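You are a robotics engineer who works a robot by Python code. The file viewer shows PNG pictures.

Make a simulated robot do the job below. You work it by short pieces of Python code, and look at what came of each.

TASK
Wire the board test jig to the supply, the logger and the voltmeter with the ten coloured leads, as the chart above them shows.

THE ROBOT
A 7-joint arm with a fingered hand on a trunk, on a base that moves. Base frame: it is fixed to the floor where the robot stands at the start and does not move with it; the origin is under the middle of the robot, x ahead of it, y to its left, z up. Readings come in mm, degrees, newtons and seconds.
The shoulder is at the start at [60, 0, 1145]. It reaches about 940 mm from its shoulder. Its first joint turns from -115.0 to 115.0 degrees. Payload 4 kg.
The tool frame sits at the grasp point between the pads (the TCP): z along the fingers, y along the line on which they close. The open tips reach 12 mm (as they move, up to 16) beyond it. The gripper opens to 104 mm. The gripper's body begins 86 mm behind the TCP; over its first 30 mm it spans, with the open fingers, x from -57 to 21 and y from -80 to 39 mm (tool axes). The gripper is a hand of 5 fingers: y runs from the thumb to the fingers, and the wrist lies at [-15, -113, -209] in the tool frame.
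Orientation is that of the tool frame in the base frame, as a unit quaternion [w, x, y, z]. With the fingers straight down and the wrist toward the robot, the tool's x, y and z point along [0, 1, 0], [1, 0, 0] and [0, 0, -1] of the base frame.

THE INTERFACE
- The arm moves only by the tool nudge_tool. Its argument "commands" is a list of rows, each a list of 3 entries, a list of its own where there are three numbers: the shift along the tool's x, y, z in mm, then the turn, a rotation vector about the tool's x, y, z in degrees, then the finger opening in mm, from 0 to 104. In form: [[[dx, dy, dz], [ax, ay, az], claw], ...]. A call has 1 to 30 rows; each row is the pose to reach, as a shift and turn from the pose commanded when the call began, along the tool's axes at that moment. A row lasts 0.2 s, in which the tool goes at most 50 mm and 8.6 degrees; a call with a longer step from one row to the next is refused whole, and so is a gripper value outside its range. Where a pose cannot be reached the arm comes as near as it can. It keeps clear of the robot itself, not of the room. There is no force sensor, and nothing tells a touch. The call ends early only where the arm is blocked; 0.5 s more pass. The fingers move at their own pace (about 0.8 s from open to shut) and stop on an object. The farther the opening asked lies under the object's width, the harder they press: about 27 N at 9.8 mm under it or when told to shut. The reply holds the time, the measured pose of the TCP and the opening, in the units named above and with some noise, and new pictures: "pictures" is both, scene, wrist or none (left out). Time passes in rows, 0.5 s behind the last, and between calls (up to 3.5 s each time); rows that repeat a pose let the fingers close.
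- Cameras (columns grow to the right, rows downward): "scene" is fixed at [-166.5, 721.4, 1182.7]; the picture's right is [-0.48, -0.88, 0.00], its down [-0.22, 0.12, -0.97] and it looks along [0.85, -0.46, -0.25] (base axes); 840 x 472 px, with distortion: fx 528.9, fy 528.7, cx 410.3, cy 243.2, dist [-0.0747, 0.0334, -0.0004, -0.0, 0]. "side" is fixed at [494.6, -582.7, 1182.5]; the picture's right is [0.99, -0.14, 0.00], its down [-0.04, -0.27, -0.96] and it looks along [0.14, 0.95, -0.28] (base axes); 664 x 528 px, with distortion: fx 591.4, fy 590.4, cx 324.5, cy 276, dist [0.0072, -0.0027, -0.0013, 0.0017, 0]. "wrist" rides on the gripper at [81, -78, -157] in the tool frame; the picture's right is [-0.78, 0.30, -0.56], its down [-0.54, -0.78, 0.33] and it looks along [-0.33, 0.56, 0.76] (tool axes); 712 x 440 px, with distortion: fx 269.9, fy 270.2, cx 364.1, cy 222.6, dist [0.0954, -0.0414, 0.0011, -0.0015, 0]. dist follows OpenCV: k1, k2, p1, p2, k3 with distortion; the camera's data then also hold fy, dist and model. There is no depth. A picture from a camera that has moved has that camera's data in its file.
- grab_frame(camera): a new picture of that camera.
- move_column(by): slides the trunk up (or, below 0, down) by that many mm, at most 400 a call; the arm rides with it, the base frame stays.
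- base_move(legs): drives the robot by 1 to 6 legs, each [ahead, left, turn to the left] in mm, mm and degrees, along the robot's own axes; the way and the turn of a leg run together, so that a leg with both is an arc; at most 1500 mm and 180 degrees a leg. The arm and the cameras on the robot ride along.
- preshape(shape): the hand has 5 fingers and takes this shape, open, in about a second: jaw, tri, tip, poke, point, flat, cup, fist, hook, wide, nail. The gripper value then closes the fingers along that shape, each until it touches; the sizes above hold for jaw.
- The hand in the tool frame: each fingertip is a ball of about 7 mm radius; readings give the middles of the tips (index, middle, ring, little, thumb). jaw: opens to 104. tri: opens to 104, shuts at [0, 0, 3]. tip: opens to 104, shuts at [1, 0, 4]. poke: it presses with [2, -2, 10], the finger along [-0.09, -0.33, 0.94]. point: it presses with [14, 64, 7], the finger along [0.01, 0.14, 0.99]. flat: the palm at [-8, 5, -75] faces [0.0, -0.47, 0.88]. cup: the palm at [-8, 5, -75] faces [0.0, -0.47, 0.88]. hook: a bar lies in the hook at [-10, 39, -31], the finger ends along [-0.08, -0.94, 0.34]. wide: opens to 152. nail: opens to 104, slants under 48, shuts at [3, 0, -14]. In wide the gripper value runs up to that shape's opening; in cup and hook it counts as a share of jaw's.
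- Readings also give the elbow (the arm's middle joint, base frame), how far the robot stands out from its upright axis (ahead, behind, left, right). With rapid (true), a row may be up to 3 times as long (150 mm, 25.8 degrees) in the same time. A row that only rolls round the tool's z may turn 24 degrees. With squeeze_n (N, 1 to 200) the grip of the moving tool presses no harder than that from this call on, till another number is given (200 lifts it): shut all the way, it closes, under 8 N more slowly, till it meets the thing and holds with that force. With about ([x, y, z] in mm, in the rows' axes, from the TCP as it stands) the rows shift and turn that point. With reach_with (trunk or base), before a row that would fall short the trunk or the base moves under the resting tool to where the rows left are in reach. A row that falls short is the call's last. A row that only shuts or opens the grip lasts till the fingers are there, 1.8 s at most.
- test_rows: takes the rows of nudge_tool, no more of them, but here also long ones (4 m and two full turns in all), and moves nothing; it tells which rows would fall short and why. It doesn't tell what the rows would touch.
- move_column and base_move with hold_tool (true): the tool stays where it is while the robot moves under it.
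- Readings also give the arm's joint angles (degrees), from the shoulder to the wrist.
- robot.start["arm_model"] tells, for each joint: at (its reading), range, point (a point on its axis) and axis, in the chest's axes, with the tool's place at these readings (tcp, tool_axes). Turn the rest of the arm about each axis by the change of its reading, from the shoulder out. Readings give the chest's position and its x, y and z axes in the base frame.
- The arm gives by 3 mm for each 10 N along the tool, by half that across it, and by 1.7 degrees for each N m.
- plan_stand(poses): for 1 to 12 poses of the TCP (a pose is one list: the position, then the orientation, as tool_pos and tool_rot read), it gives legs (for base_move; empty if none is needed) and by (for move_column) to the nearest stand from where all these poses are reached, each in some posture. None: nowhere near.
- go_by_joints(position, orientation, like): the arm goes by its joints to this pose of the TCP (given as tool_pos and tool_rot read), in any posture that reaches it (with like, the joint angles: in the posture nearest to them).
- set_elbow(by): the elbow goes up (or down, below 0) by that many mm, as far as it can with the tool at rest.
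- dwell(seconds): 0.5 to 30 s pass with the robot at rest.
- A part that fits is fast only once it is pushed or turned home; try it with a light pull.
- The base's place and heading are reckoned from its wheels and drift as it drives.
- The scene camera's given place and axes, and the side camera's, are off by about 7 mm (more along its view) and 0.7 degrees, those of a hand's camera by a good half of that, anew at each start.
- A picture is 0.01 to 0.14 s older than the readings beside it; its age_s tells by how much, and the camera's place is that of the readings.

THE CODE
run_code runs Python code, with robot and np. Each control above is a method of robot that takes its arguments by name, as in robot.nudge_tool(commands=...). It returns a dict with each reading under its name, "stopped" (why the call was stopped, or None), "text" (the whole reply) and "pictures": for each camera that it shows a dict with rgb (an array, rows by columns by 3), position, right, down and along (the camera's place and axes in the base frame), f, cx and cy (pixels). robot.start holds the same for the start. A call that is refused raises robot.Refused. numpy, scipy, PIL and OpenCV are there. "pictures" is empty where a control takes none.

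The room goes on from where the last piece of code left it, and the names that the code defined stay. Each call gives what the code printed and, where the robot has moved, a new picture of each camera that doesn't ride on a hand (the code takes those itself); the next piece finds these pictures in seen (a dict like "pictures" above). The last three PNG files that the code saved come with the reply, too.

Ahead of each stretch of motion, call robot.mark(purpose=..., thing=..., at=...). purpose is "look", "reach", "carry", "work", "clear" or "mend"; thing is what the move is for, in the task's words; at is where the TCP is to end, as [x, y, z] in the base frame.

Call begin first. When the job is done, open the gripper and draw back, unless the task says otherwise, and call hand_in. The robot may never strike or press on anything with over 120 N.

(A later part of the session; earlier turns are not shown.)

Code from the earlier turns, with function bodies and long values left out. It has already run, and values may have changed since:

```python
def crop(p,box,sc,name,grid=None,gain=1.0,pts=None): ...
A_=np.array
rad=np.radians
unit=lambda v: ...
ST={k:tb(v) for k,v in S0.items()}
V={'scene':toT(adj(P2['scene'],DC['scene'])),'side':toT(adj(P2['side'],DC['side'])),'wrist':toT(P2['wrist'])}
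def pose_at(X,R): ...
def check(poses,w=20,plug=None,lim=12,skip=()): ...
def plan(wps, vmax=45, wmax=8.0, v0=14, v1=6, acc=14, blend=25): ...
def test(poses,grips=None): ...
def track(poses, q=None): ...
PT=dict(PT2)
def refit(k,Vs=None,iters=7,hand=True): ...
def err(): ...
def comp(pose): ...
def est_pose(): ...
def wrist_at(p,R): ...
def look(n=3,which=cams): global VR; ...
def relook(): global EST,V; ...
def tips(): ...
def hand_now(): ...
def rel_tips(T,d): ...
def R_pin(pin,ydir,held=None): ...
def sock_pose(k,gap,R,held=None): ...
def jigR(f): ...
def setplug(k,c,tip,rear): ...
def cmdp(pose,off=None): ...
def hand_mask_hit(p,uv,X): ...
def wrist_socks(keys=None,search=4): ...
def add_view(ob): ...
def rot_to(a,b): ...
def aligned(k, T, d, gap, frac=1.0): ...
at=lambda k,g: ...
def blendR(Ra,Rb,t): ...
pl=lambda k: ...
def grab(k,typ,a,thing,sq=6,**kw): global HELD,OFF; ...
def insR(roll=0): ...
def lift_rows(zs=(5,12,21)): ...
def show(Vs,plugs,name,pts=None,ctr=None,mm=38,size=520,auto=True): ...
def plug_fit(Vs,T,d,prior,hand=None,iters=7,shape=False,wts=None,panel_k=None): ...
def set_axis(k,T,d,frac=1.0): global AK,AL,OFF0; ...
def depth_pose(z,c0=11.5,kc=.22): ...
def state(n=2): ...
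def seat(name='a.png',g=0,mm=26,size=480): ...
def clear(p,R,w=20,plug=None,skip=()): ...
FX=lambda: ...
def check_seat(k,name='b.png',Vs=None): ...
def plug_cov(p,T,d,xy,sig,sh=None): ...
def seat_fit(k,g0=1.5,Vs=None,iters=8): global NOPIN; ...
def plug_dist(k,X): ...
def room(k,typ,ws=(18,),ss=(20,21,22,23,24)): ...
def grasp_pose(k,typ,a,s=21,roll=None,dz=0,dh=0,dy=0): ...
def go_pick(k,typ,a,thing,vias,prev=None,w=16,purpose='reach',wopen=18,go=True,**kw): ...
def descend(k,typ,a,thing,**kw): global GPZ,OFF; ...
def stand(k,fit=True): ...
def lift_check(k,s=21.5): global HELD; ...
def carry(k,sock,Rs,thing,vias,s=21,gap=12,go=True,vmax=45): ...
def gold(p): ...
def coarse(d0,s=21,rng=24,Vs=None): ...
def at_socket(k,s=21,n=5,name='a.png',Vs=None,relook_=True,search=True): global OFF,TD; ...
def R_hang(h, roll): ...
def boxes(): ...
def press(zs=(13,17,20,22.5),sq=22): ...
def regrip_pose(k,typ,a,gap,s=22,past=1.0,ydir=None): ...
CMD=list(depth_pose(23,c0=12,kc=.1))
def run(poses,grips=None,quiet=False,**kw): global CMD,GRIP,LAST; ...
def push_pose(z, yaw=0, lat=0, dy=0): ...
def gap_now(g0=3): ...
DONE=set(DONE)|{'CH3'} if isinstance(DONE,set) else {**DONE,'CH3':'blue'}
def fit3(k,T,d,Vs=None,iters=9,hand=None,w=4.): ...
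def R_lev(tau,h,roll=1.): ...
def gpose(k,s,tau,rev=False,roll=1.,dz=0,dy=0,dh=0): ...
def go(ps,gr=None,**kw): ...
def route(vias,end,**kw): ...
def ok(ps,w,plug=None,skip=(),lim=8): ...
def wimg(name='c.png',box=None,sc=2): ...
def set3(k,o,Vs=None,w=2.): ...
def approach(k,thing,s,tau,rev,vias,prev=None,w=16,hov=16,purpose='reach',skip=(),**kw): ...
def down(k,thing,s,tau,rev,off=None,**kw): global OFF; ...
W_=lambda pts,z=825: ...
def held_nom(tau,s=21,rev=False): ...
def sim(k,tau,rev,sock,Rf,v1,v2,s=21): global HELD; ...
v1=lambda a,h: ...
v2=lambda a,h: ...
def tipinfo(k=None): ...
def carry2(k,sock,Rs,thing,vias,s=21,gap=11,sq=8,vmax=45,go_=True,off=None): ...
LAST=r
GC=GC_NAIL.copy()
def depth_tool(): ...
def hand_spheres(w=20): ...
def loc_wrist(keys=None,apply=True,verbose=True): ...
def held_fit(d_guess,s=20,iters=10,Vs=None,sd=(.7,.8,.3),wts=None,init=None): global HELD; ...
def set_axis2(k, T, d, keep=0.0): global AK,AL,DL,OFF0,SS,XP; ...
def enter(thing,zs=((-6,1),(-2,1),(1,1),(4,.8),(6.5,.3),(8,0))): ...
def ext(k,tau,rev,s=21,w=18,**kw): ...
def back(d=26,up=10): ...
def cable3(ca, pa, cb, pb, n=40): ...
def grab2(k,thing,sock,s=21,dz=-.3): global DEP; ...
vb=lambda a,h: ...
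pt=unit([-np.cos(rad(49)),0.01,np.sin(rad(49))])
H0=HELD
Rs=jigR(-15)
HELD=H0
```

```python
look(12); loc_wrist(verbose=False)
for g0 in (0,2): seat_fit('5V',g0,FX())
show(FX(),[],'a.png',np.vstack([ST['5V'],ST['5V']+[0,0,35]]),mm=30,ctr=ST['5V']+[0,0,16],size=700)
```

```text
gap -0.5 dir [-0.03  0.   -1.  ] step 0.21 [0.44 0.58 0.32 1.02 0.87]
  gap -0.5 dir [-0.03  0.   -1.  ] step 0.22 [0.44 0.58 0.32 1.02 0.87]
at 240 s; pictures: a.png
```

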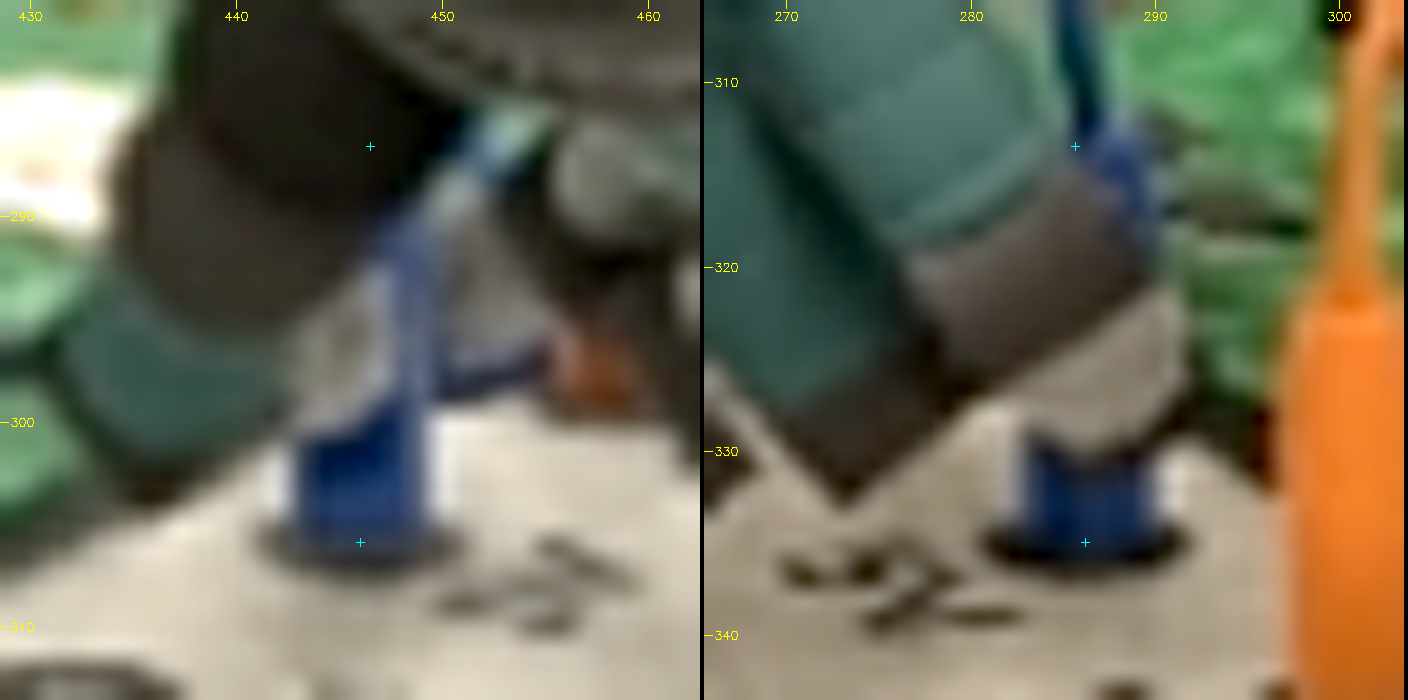

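```python
run([push_pose(16,3,1.2),push_pose(12,3,.8)],0,quiet=True); state(8); seat_fit('5V',0,FX()); seat('b.png',g=0)
crop(V['side'],(330,330,650,510),5,'a.png',grid=20,gain=1.4); wimg('c.png',(215,50,425,170),7)
```

```text
give -1.4 (lat -1.0, y -0.1) tips over panel [23.76 23.79] past axis [-2.28 -5.47] y [  9.76 -12.26]
  gap -0.5 dir [-0.03  0.   -1.  ] step 0.07 [0.43 0.56 0.31 1.01 0.86]
at 241 s; pictures: scene, side, b.png, a.png, c.png
```

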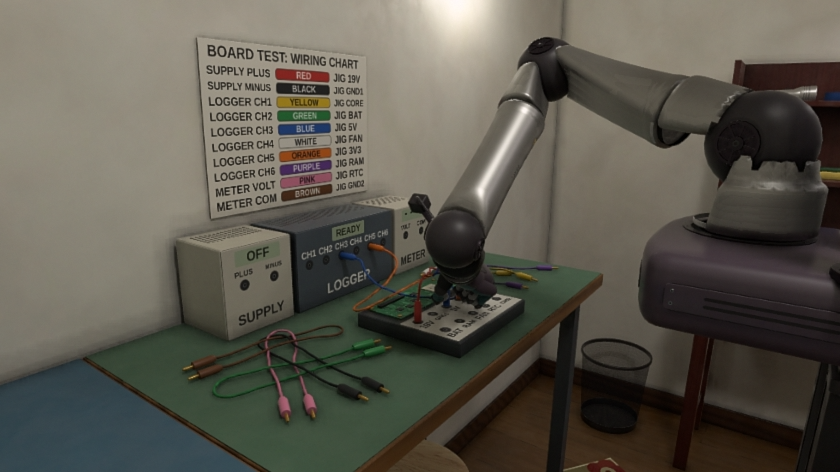

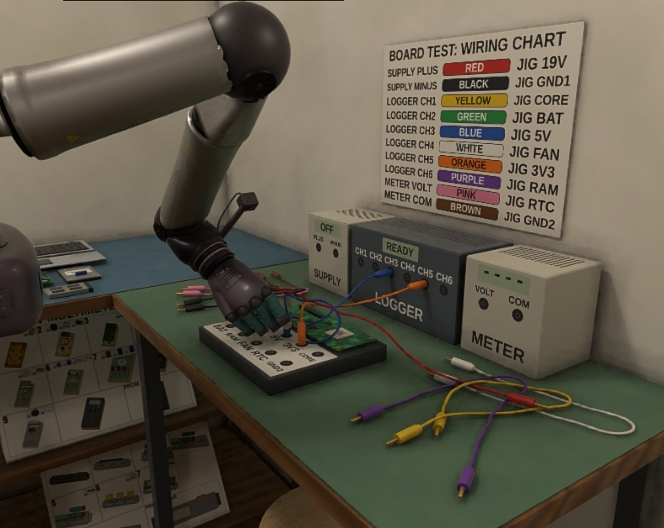

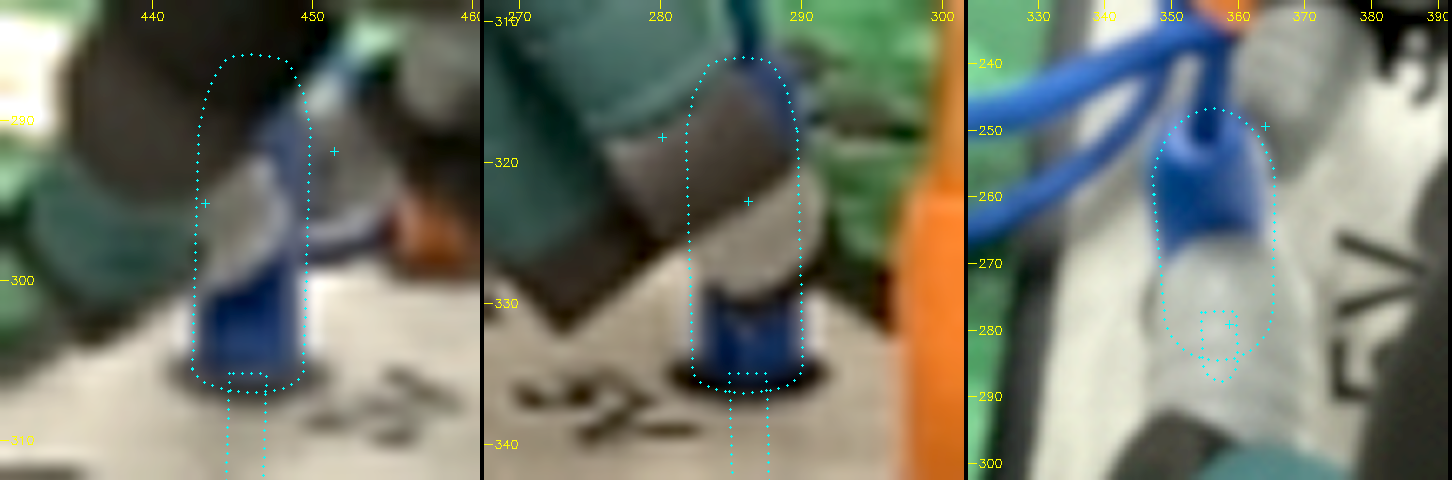

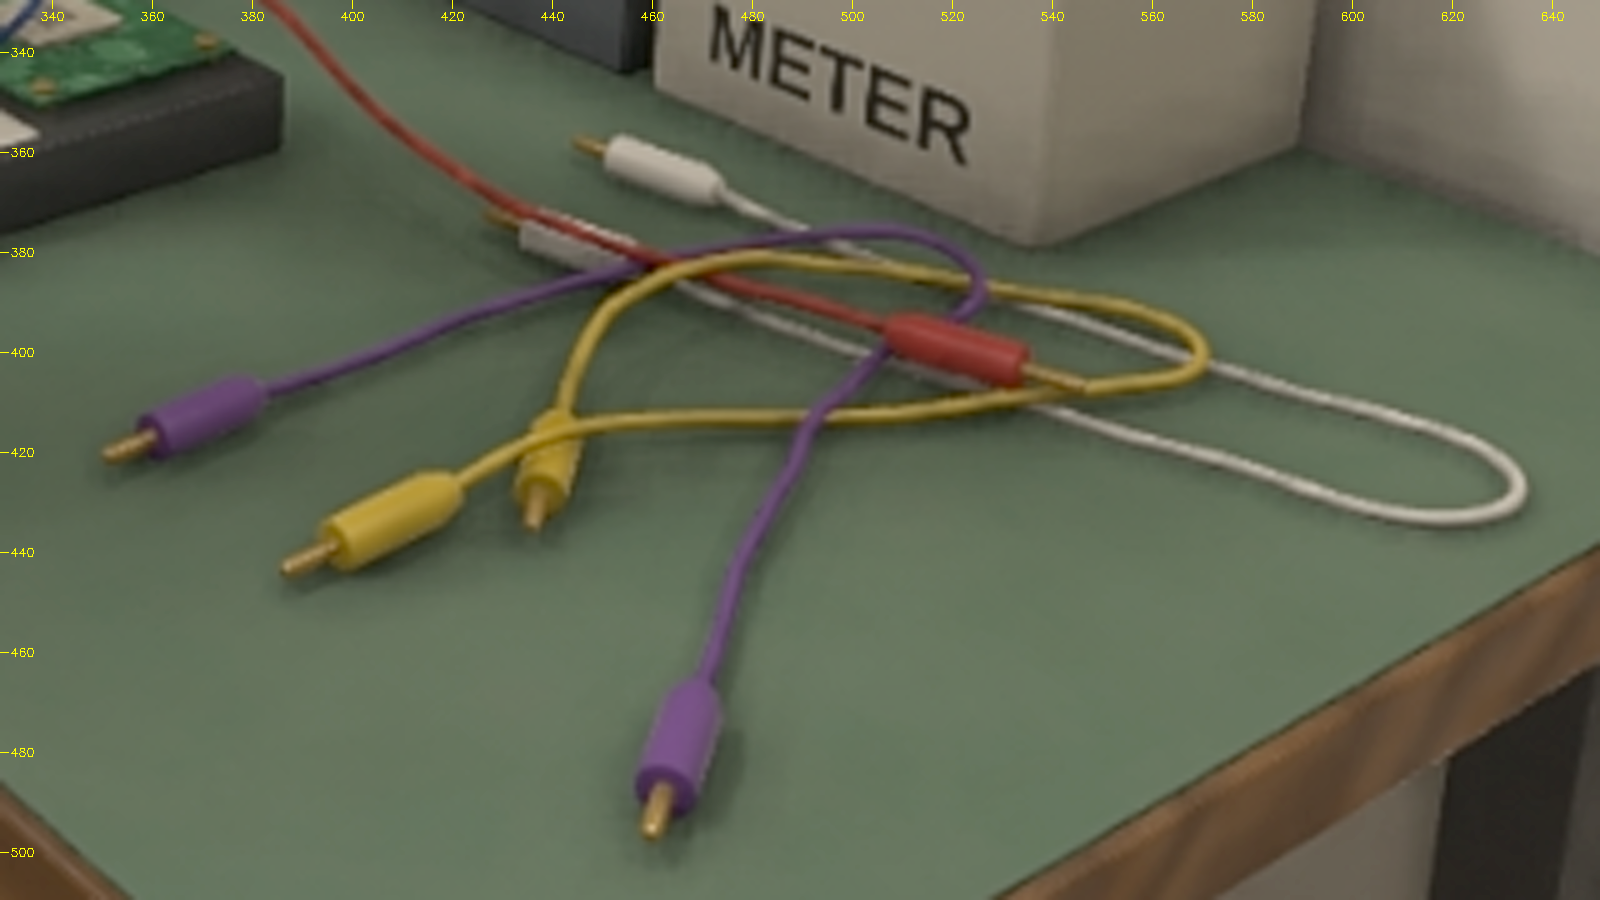

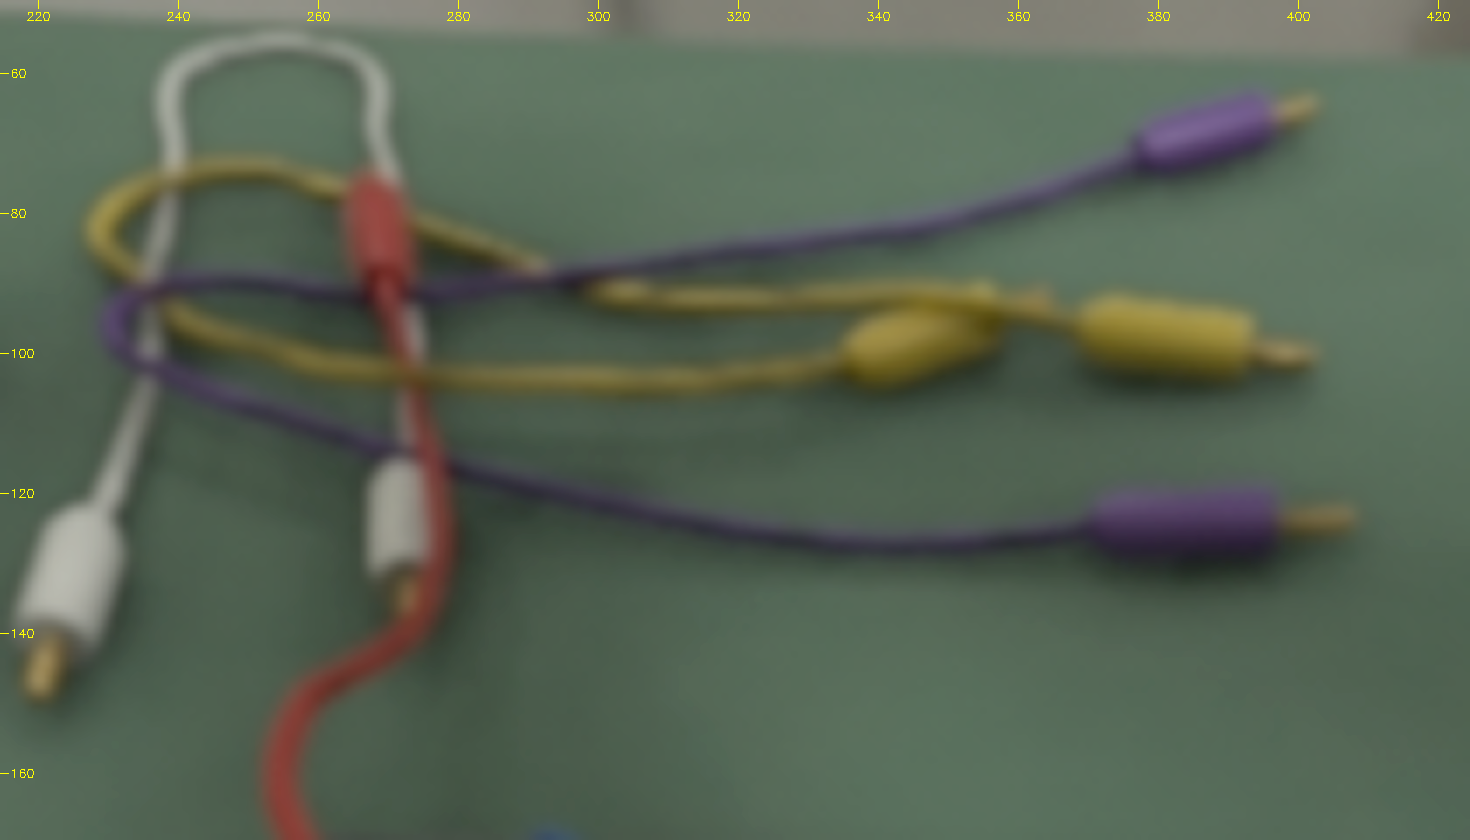

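```python
DONE['5V']='blue'; PT.pop('blue2',None); VS={c:V[c] for c in ('side','wrist')}
refit('purple2',hand=False); refit('purple1',hand=False)
set3('yellow2',dict(side=((385.5,444),(422,425.5)),wrist=((403,100.5),(368.5,95.8)))); fit3('yellow1',*pl('yellow1'),Vs=VS,w=3)
gp=gpose('purple2',22,-50,True,roll=0); print(check([gp],18,lim=20,skip=('purple2',)))
H0=HELD; HELD=held_nom(-50,22,True)
for roll in (-20,-10,0,10,20): print(roll,check([sock_pose('CH6',-15,insR(roll),held_nom(-54,22,True))],10,lim=12))
Rs=insR(0); hov=sock_pose('CH6',11,Rs)
def PP(x,h,tau=-50): return pose_at(A_(x,float),R_lev(tau,h+180,0))
wp=[gp,PP([592,-402,855],-150),PP([680,-455,865],-115),PP([790,-470,868],-75),PP([868,-425,872],-45),PP([835,-375,960],-35),PP([775,-250,985],-15),(hov[0]+[-25,-10,35],Rs),hov]
ps=plan([CMD,(back(30,5),CMD[1]),(back(50,50),CMD[1]),(gp[0]+[0,0,80],gp[1]),gp]); p2=plan(wp); print(len(ps),len(p2),check(p2,10,HELD,20,skip=('purple2',)))
al=ps[::2]+p2[::2]+[p2[-1]]; print(len(al),test(al[:30])[:300]); print(track(ps+p2)[::4].round()); HELD=H0
```

```text
purple2 [ 560.84 -419.16  826.22] moved [ 1.91  0.56 -0.4 ] head -148.5 step 0.0 [0.09 0.08 0.08 0.07 0.1 ]
purple1 [ 559.97 -248.89  826.32] moved [-0.02  0.42 -0.31] head -176.0 step 0.0 [0.1  0.1  0.07 0.14 0.09]
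 len 51.2 0.9
yellow2 [ 564.6  -308.12  824.9 ] [ 614.29 -310.35  830.01] head 177.4 pitch -5.9 0.0
yellow1 [ 620.49 -328.2   826.07] [ 660.61 -298.39  827.44] head -143.4 pitch -1.6 0.0
{('table', 'index'): (0.8, 0), ('table', 'thumb'): (1.4, 0), ('table', 'mid'): (17.9, 0)}
-20 {('CH5', 'index'): (-14.3, 0), ('CH5', 'mid'): (-6.9, 0), ('instr', 'lit'): (6.6, 0), ('instr', 'ring'): (9.2, 0), ('CH5', 'ring'): (11.9, 0)}
-10 {('CH5', 'index'): (-7.4, 0), ('CH5', 'mid'): (0.2, 0), ('instr', 'lit'): (6.6, 0), ('instr', 'ring'): (9.2, 0)}
0 {('CH5', 'index'): (-1.0, 0), ('instr', 'lit'): (6.6, 0), ('CH5', 'mid'): (7.2, 0), ('instr', 'ring'): (9.2, 0)}
10 {('CH5', 'index'): (4.7, 0), ('instr', 'lit'): (6.6, 0), ('instr', 'ring'): (9.2, 0)}
20 {('instr', 'lit'): (6.6, 0), ('instr', 'ring'): (9.2, 0), ('CH5', 'index'): (9.6, 0)}
19 26 {('instr', 'index'): (4.0, 17), ('CH5', 'index'): (6.9, 25), ('CH5', 'mid'): (9.9, 25), ('instr', 'pin'): (11.4, 25), ('instr', 'mid'): (11.7, 17), ('table', 'index'): (14.4, 0), ('table', 'thumb'): (15.0, 0), ('table', 'plug'): (15.4, 0), ('instr', 'plug'): (17.5, 18), ('table', 'pin'): (19.7, 0)}
24 every row is in reach
fingertips at the last pose, as now bent (base frame): [[759.0, 243.0, 903.0], [739.0, 221.0, 942.0], [746.0, 221.0, 959.0], [749.0, 223.0, 971.0], [768.0, 223.0, 906.0]]
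[[  22.   73.   53.  116.   71.  -99.   31.]
 [  36.   58.   61.  123.   81.  -94.    7.]
 [  49.   55.   54.  114.   81.  -84.  -40.]
 [  52.   61.   46.   97.   79.  -83.  -82.]
 [  47.   73.   33.   80.   74.  -79. -104.]
 [  47.   73.   33.   79.   73.  -77. -106.]
 [  52.   72.   34.   78.   52.  -54. -117.]
 [  54.   75.   33.   69.   29.  -24. -121.]
 [  55.   85.   44.   49.   22.    9. -142.]
 [  62.   71.   48.   65.   21.   25. -149.]
 [  65.   67.   53.   85.   22.   29. -163.]
 [  59.   76.   55.   82.   14.   27. -163.]]
at 241 s; pictures: scene, side
```

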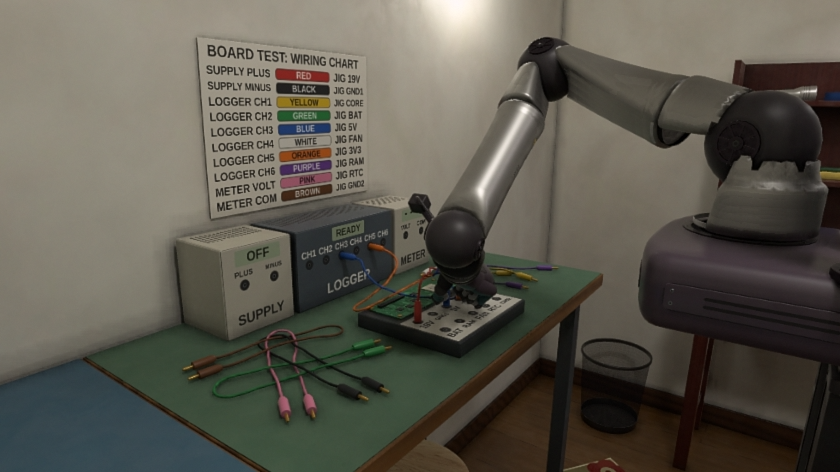

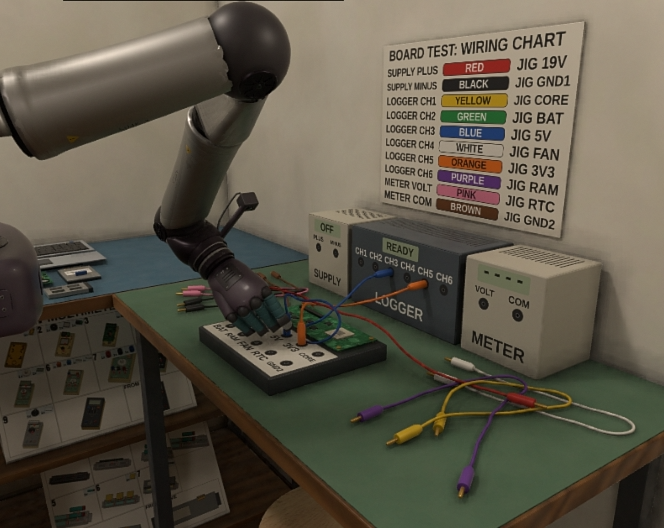

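```python
approach('purple2','purple lead',22,-50,True,lambda a,h:[(back(30,5),0),(back(55,45),.12),(h+[0,35,85],.85)],prev='blue lead',w=18,hov=18,roll=0,skip=('5V',)); check_seat('5V')
```

```text
17 {} reach ok
at [ 580.66 -406.62  840.2 ] err [-0.48 -0.49  0.28] grip 18.8 q [  48.   74.   35.   80.   73.  -80. -104.]
loc: none
est-cmd [-0.06 -0.84 -0.52]
purple2 [ 560.6  -419.49  826.19] [ 603.29 -393.47  827.02] head -148.6 pitch -0.9 0.0
moved [-0.24 -0.33 -0.02]
  gap -1.0 dir [-0.01 -0.01 -1.  ] step 0.00 [0.08 0.13 0.16 0.31 0.21]
at 248 s; pictures: scene, side, a.png, b.png
```

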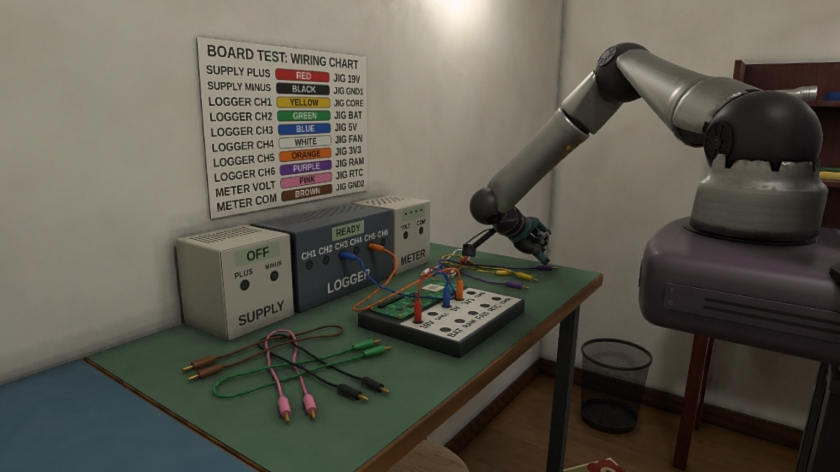

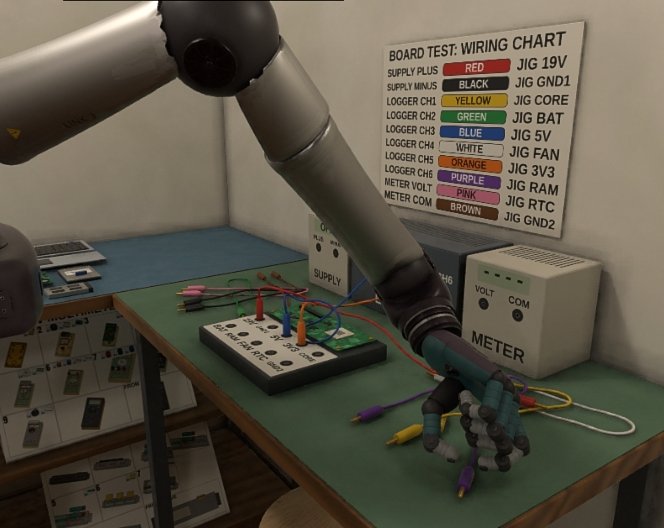

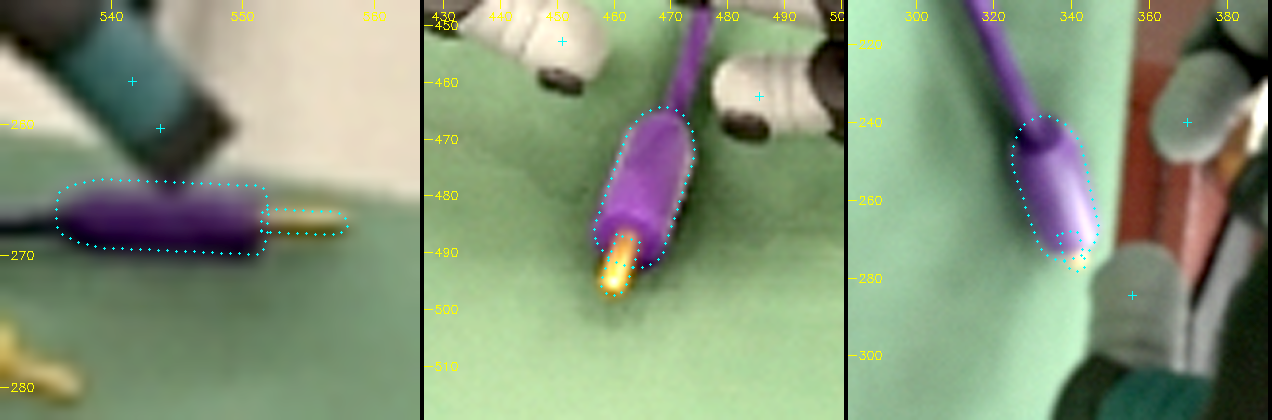

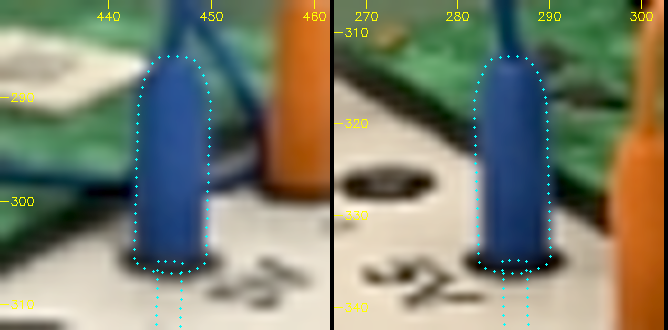

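```python
down('purple2','purple lead',22,-50,True,off=[-.2,-.6,-.1],roll=0,dz=-1.0); show(V,[pl('purple2')],'a.png',tips(),mm=50,size=520)
```

```text
loc: none
  give [ 0.93 -0.09 -0.57] tips z [826.75 827.95] lateral [-17.76  16.64] s [21.73 22.71] span 34.4 [  2.4  17.2 -13.6   2.1 -17.2 -15.1]
at 249 s; pictures: scene, side, a.png
```

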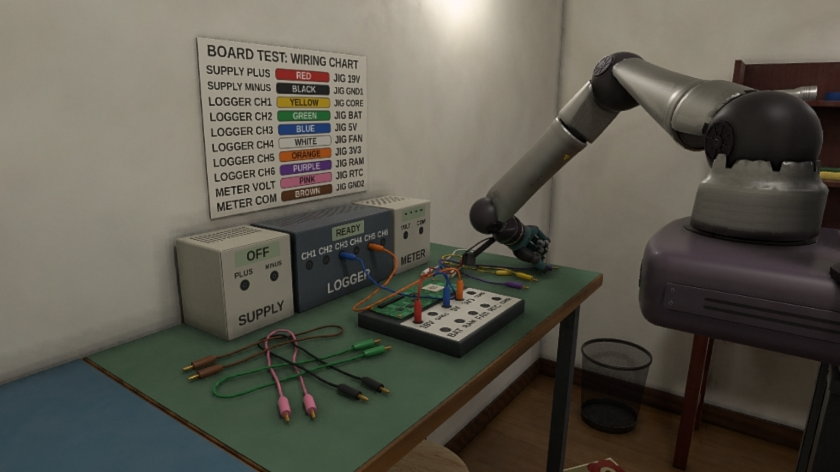

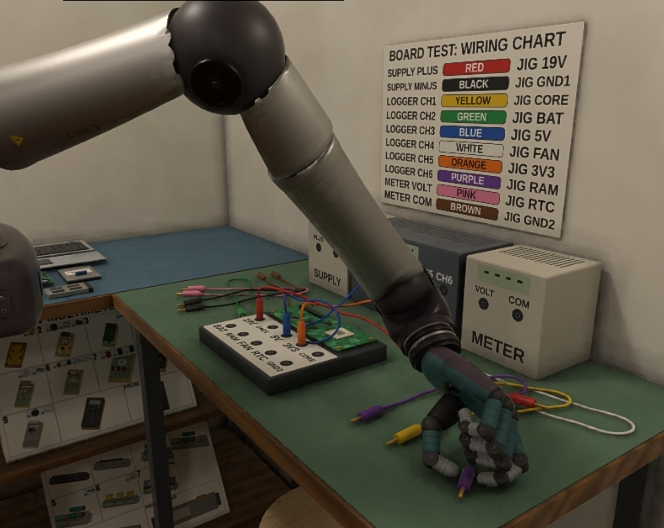

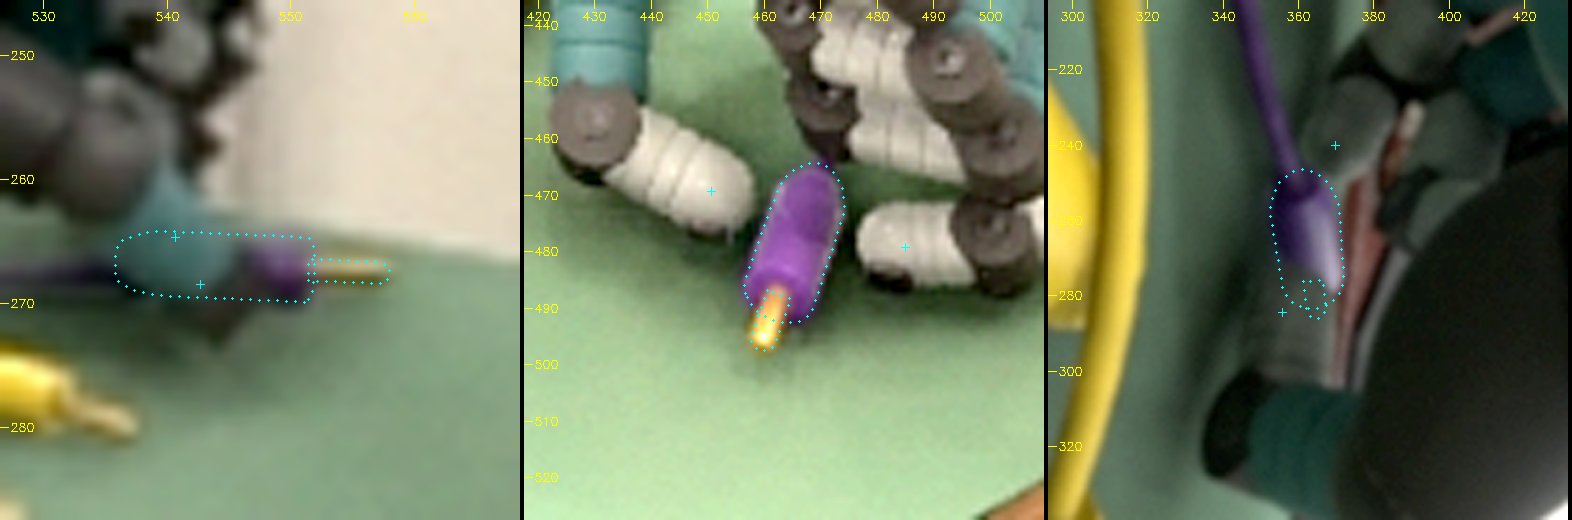

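```python
if grab2('purple2','purple lead','CH6',22,dz=0):
    PT.pop('purple2')
    ps=plan([CMD,PP([680,-455,864],-115),PP([790,-470,866],-75),PP([868,-428,870],-47)],v0=12,v1=8,acc=10,vmax=36)
    if ok(ps,10,HELD,lim=15):
        go(ps,0,squeeze_n=10); look(4); crop(V['side'],(330,330,664,510),4,'b.png',grid=20,gain=1.4); wimg()
```

```text
loc: none
lifted: span 24.3 grip 8.3
dir [-0.87 -0.5  -0.03] pitch 51.4 yaw -1.7 step 0.00 [0.25 0.18 0.11 0.14 0.2 ] s [22.3  22.43] past axis [ 0.47 -2.09] y [ 13.87 -10.33]
depth 0.9
16 {} reach ok
at [ 877.15 -438.73  863.  ] err [ 0.3  -1.24  0.1 ] grip 7.8 q [  54.   90.   53.   41.    1.   18. -132.]
at 255 s; pictures: scene, side, a.png, b.png, c.png
```

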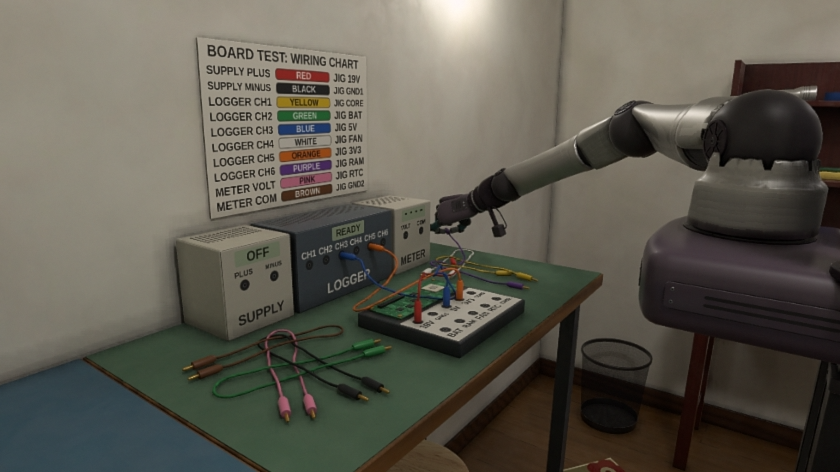

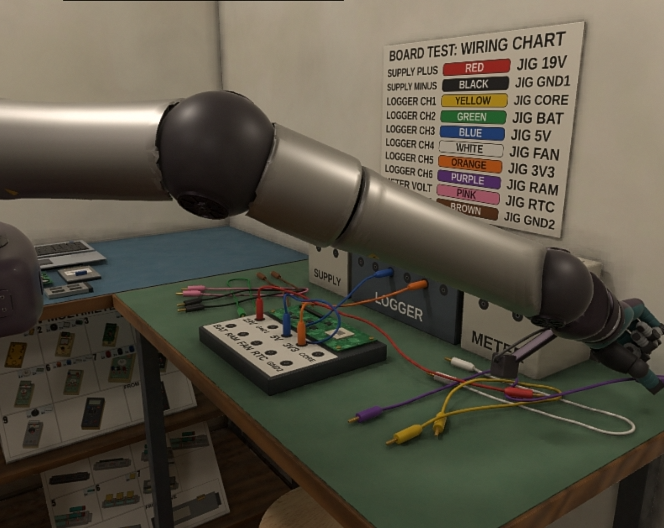

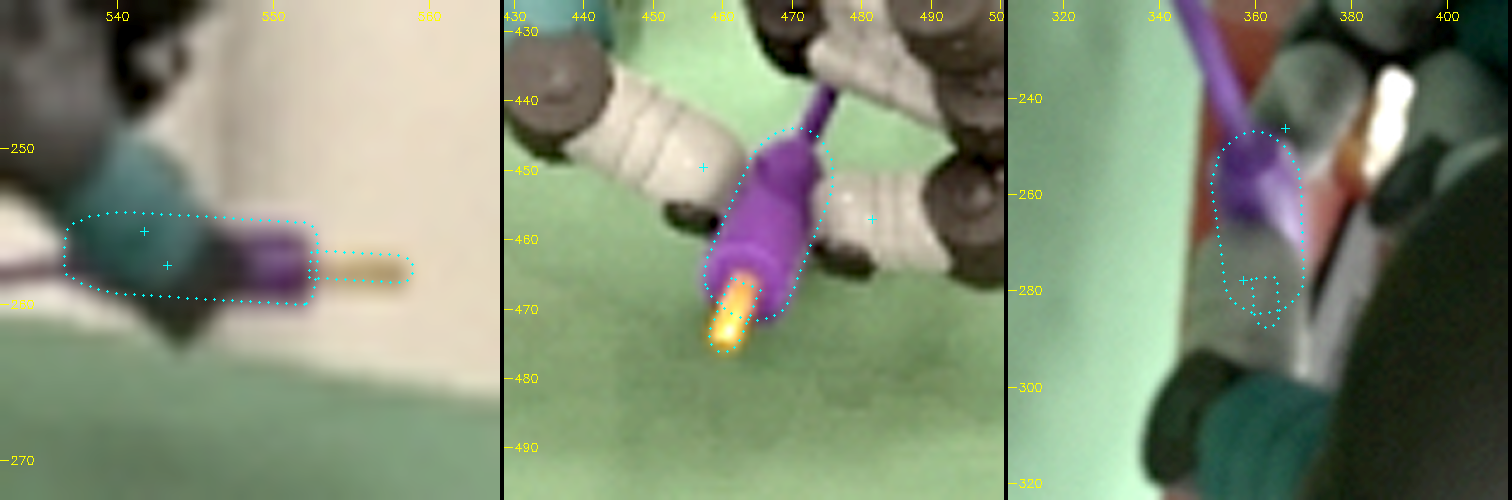

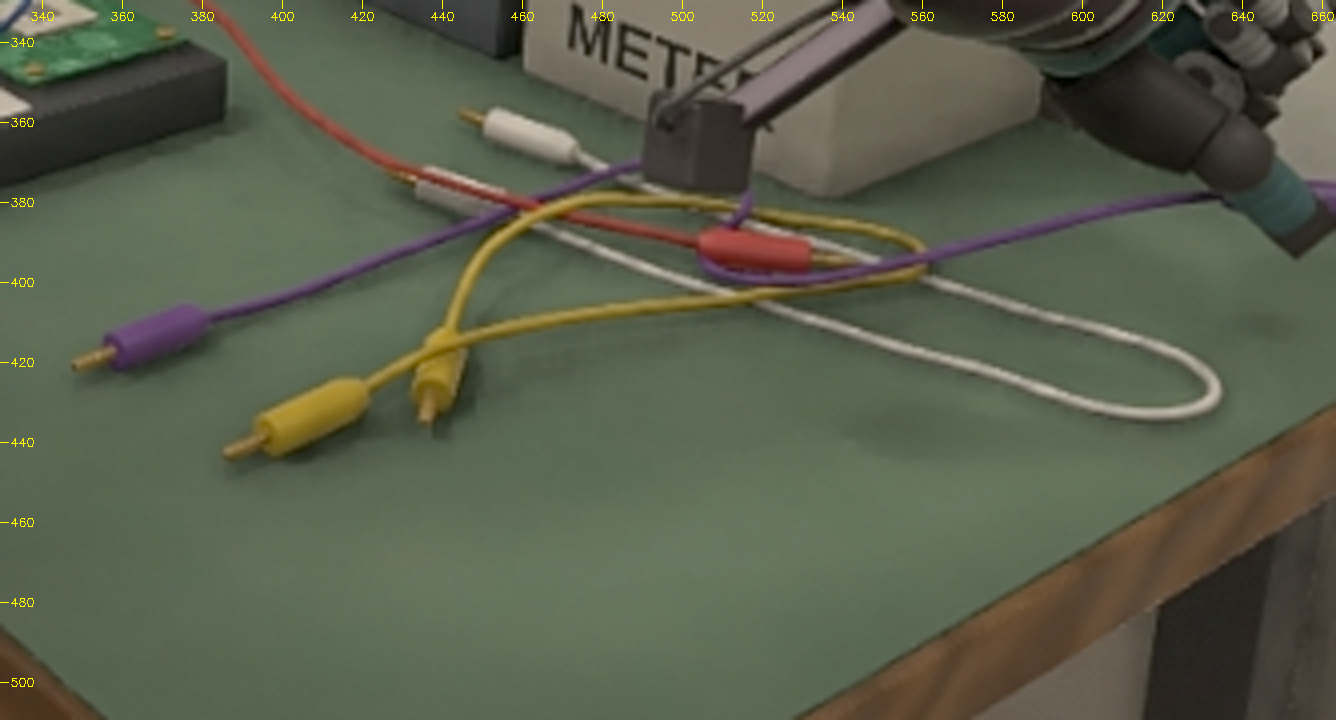

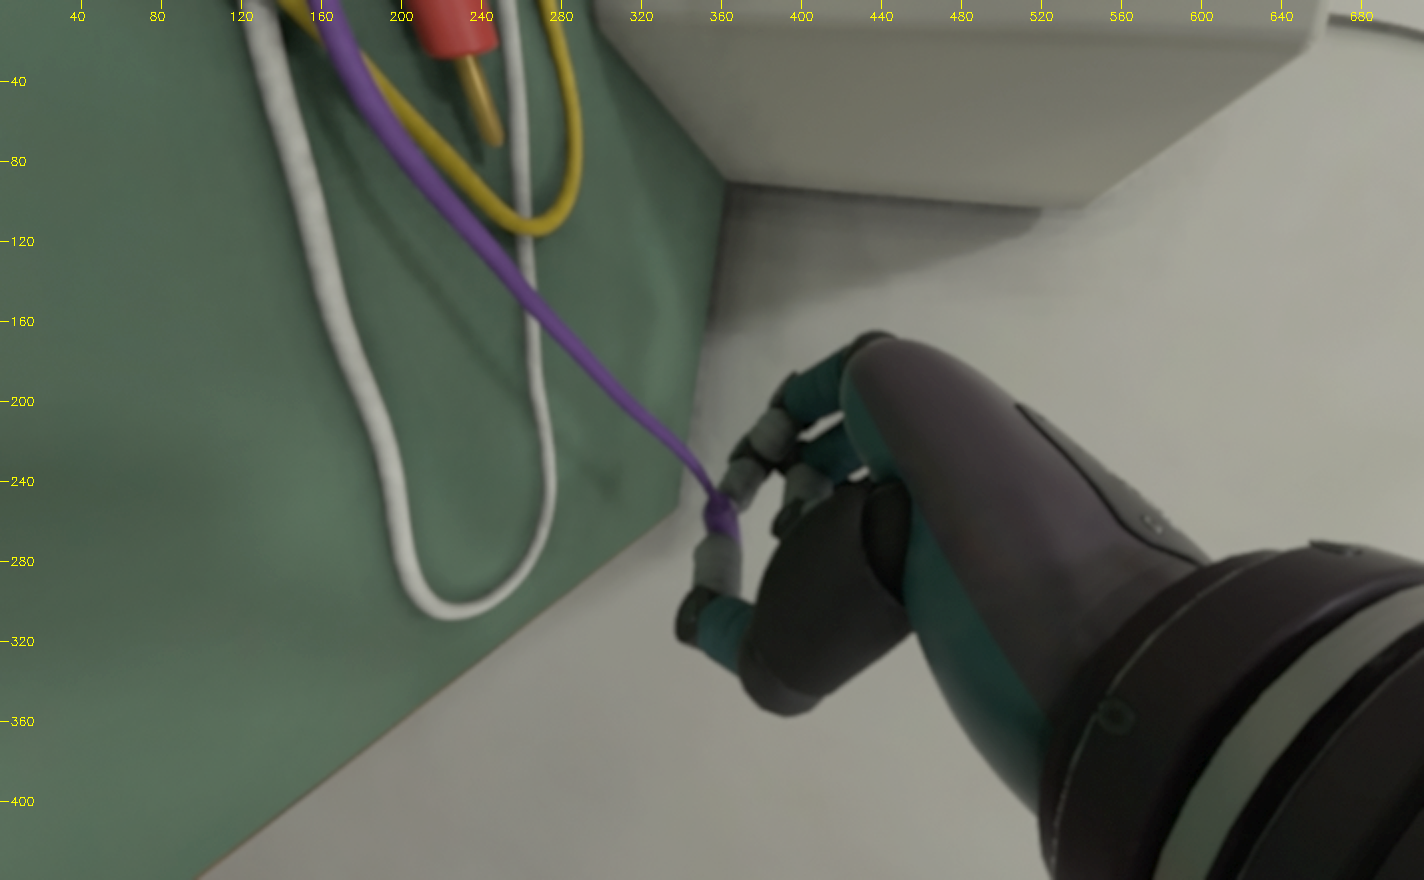

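```python
ps=plan([CMD,PP([897,-468,852],-50)],v0=10,v1=8,acc=8,vmax=22)
if ok(ps,10,HELD,lim=30):
    go(ps,0); look(4); crop(V['side'],(330,330,664,510),4,'b.png',grid=20,gain=1.4); wimg()
```

```text
5 {('table', 'index'): (24.3, 4)} reach ok
at [ 906.03 -477.17  844.9 ] err [ 0.69  0.77 -0.  ] grip 7.9 q [  39.  102.   53.    1.    2.   35. -130.]
at 257 s; pictures: scene, side, b.png, c.png
```

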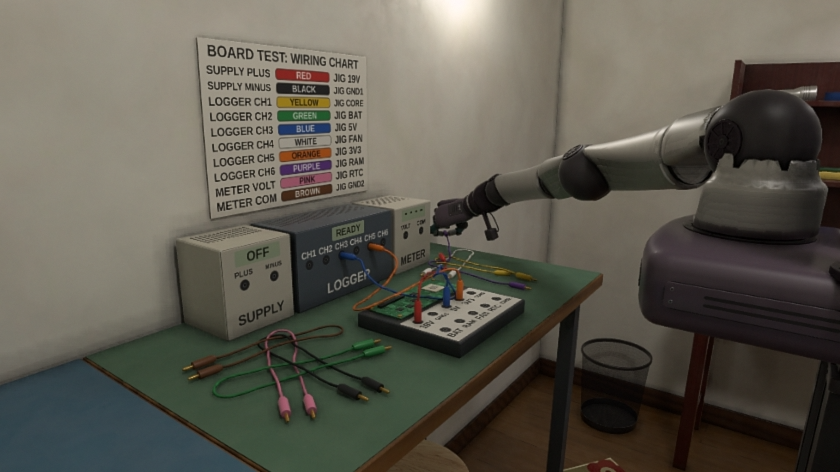

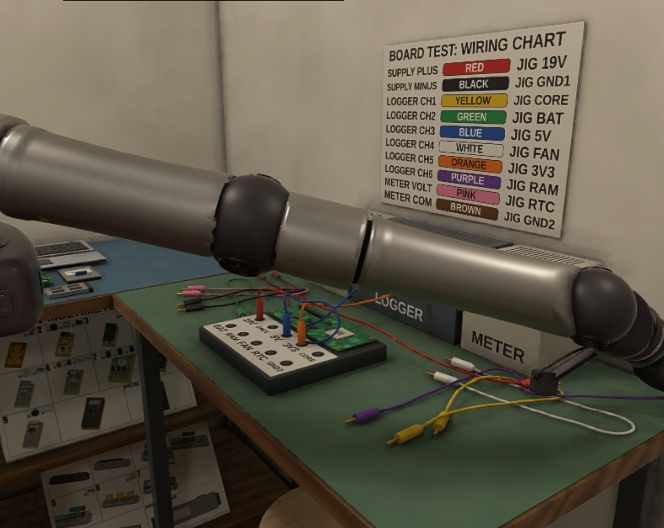

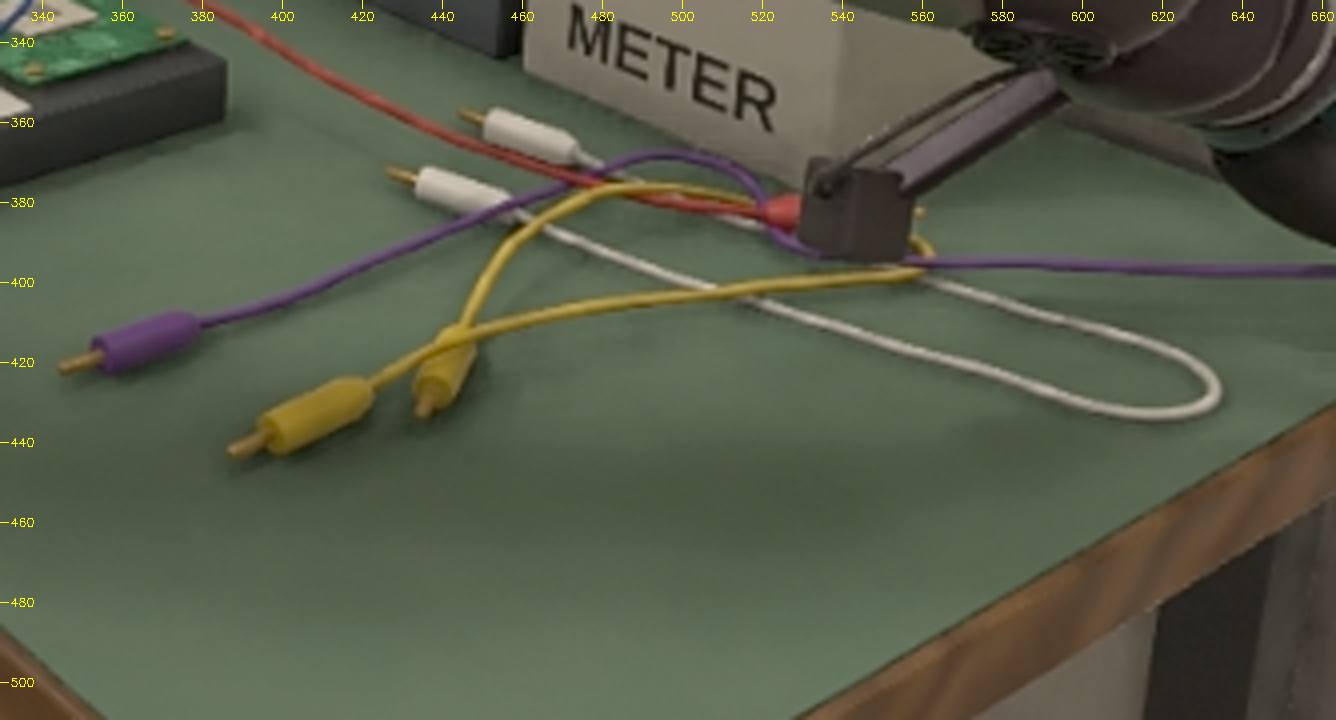

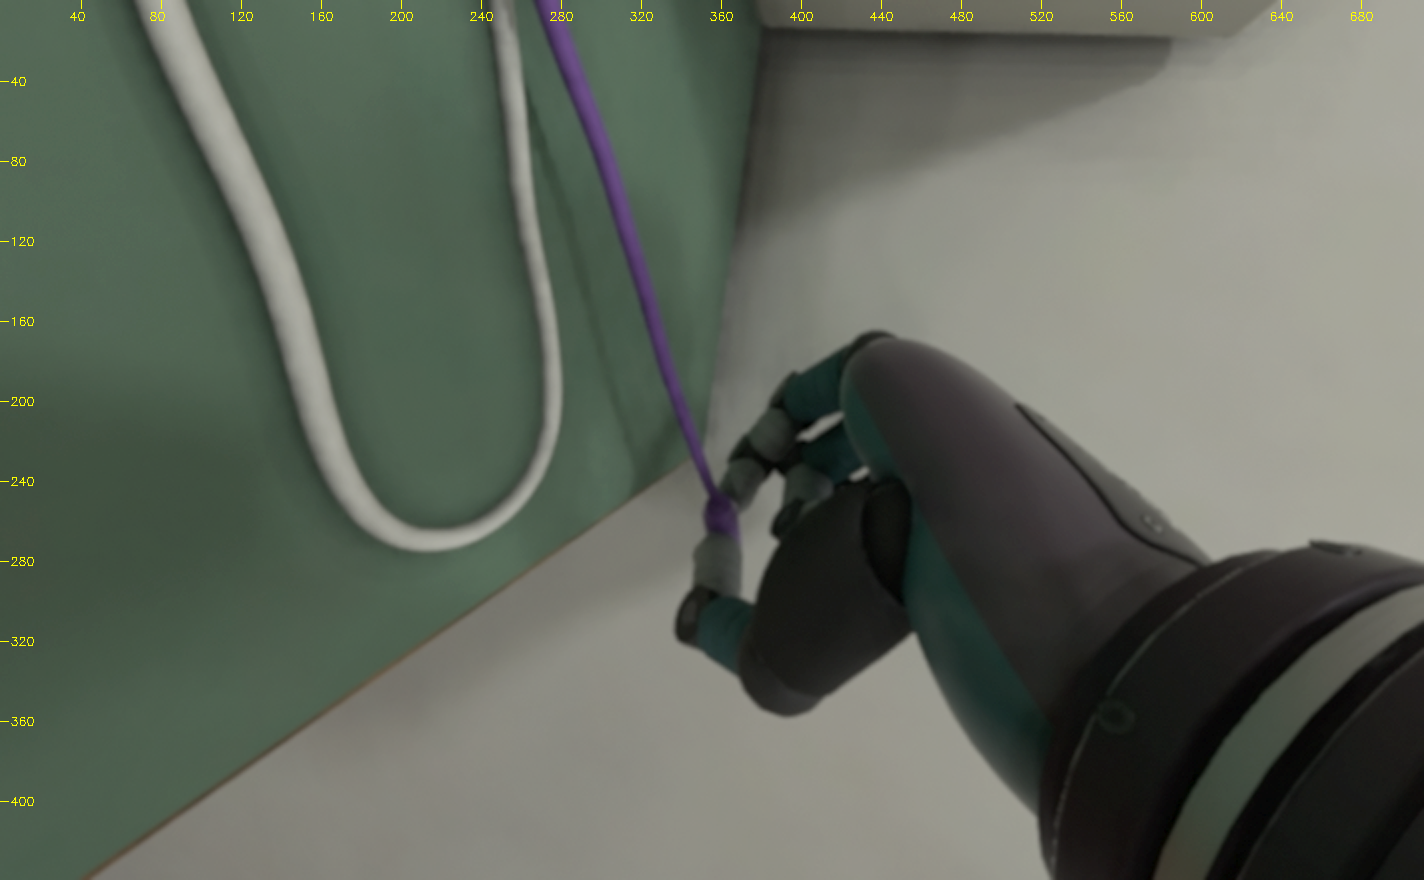

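```python
import inspect
look(4)
from PIL import Image
for c in V:
    im=Image.fromarray(np.clip(V[c]['rgb'],0,255).astype(np.uint8)); im=im.resize((im.width*2,im.height*2),Image.LANCZOS); im.save(c+'.png')
```

```text
at 257 s; pictures: scene.png, side.png, wrist.png
```

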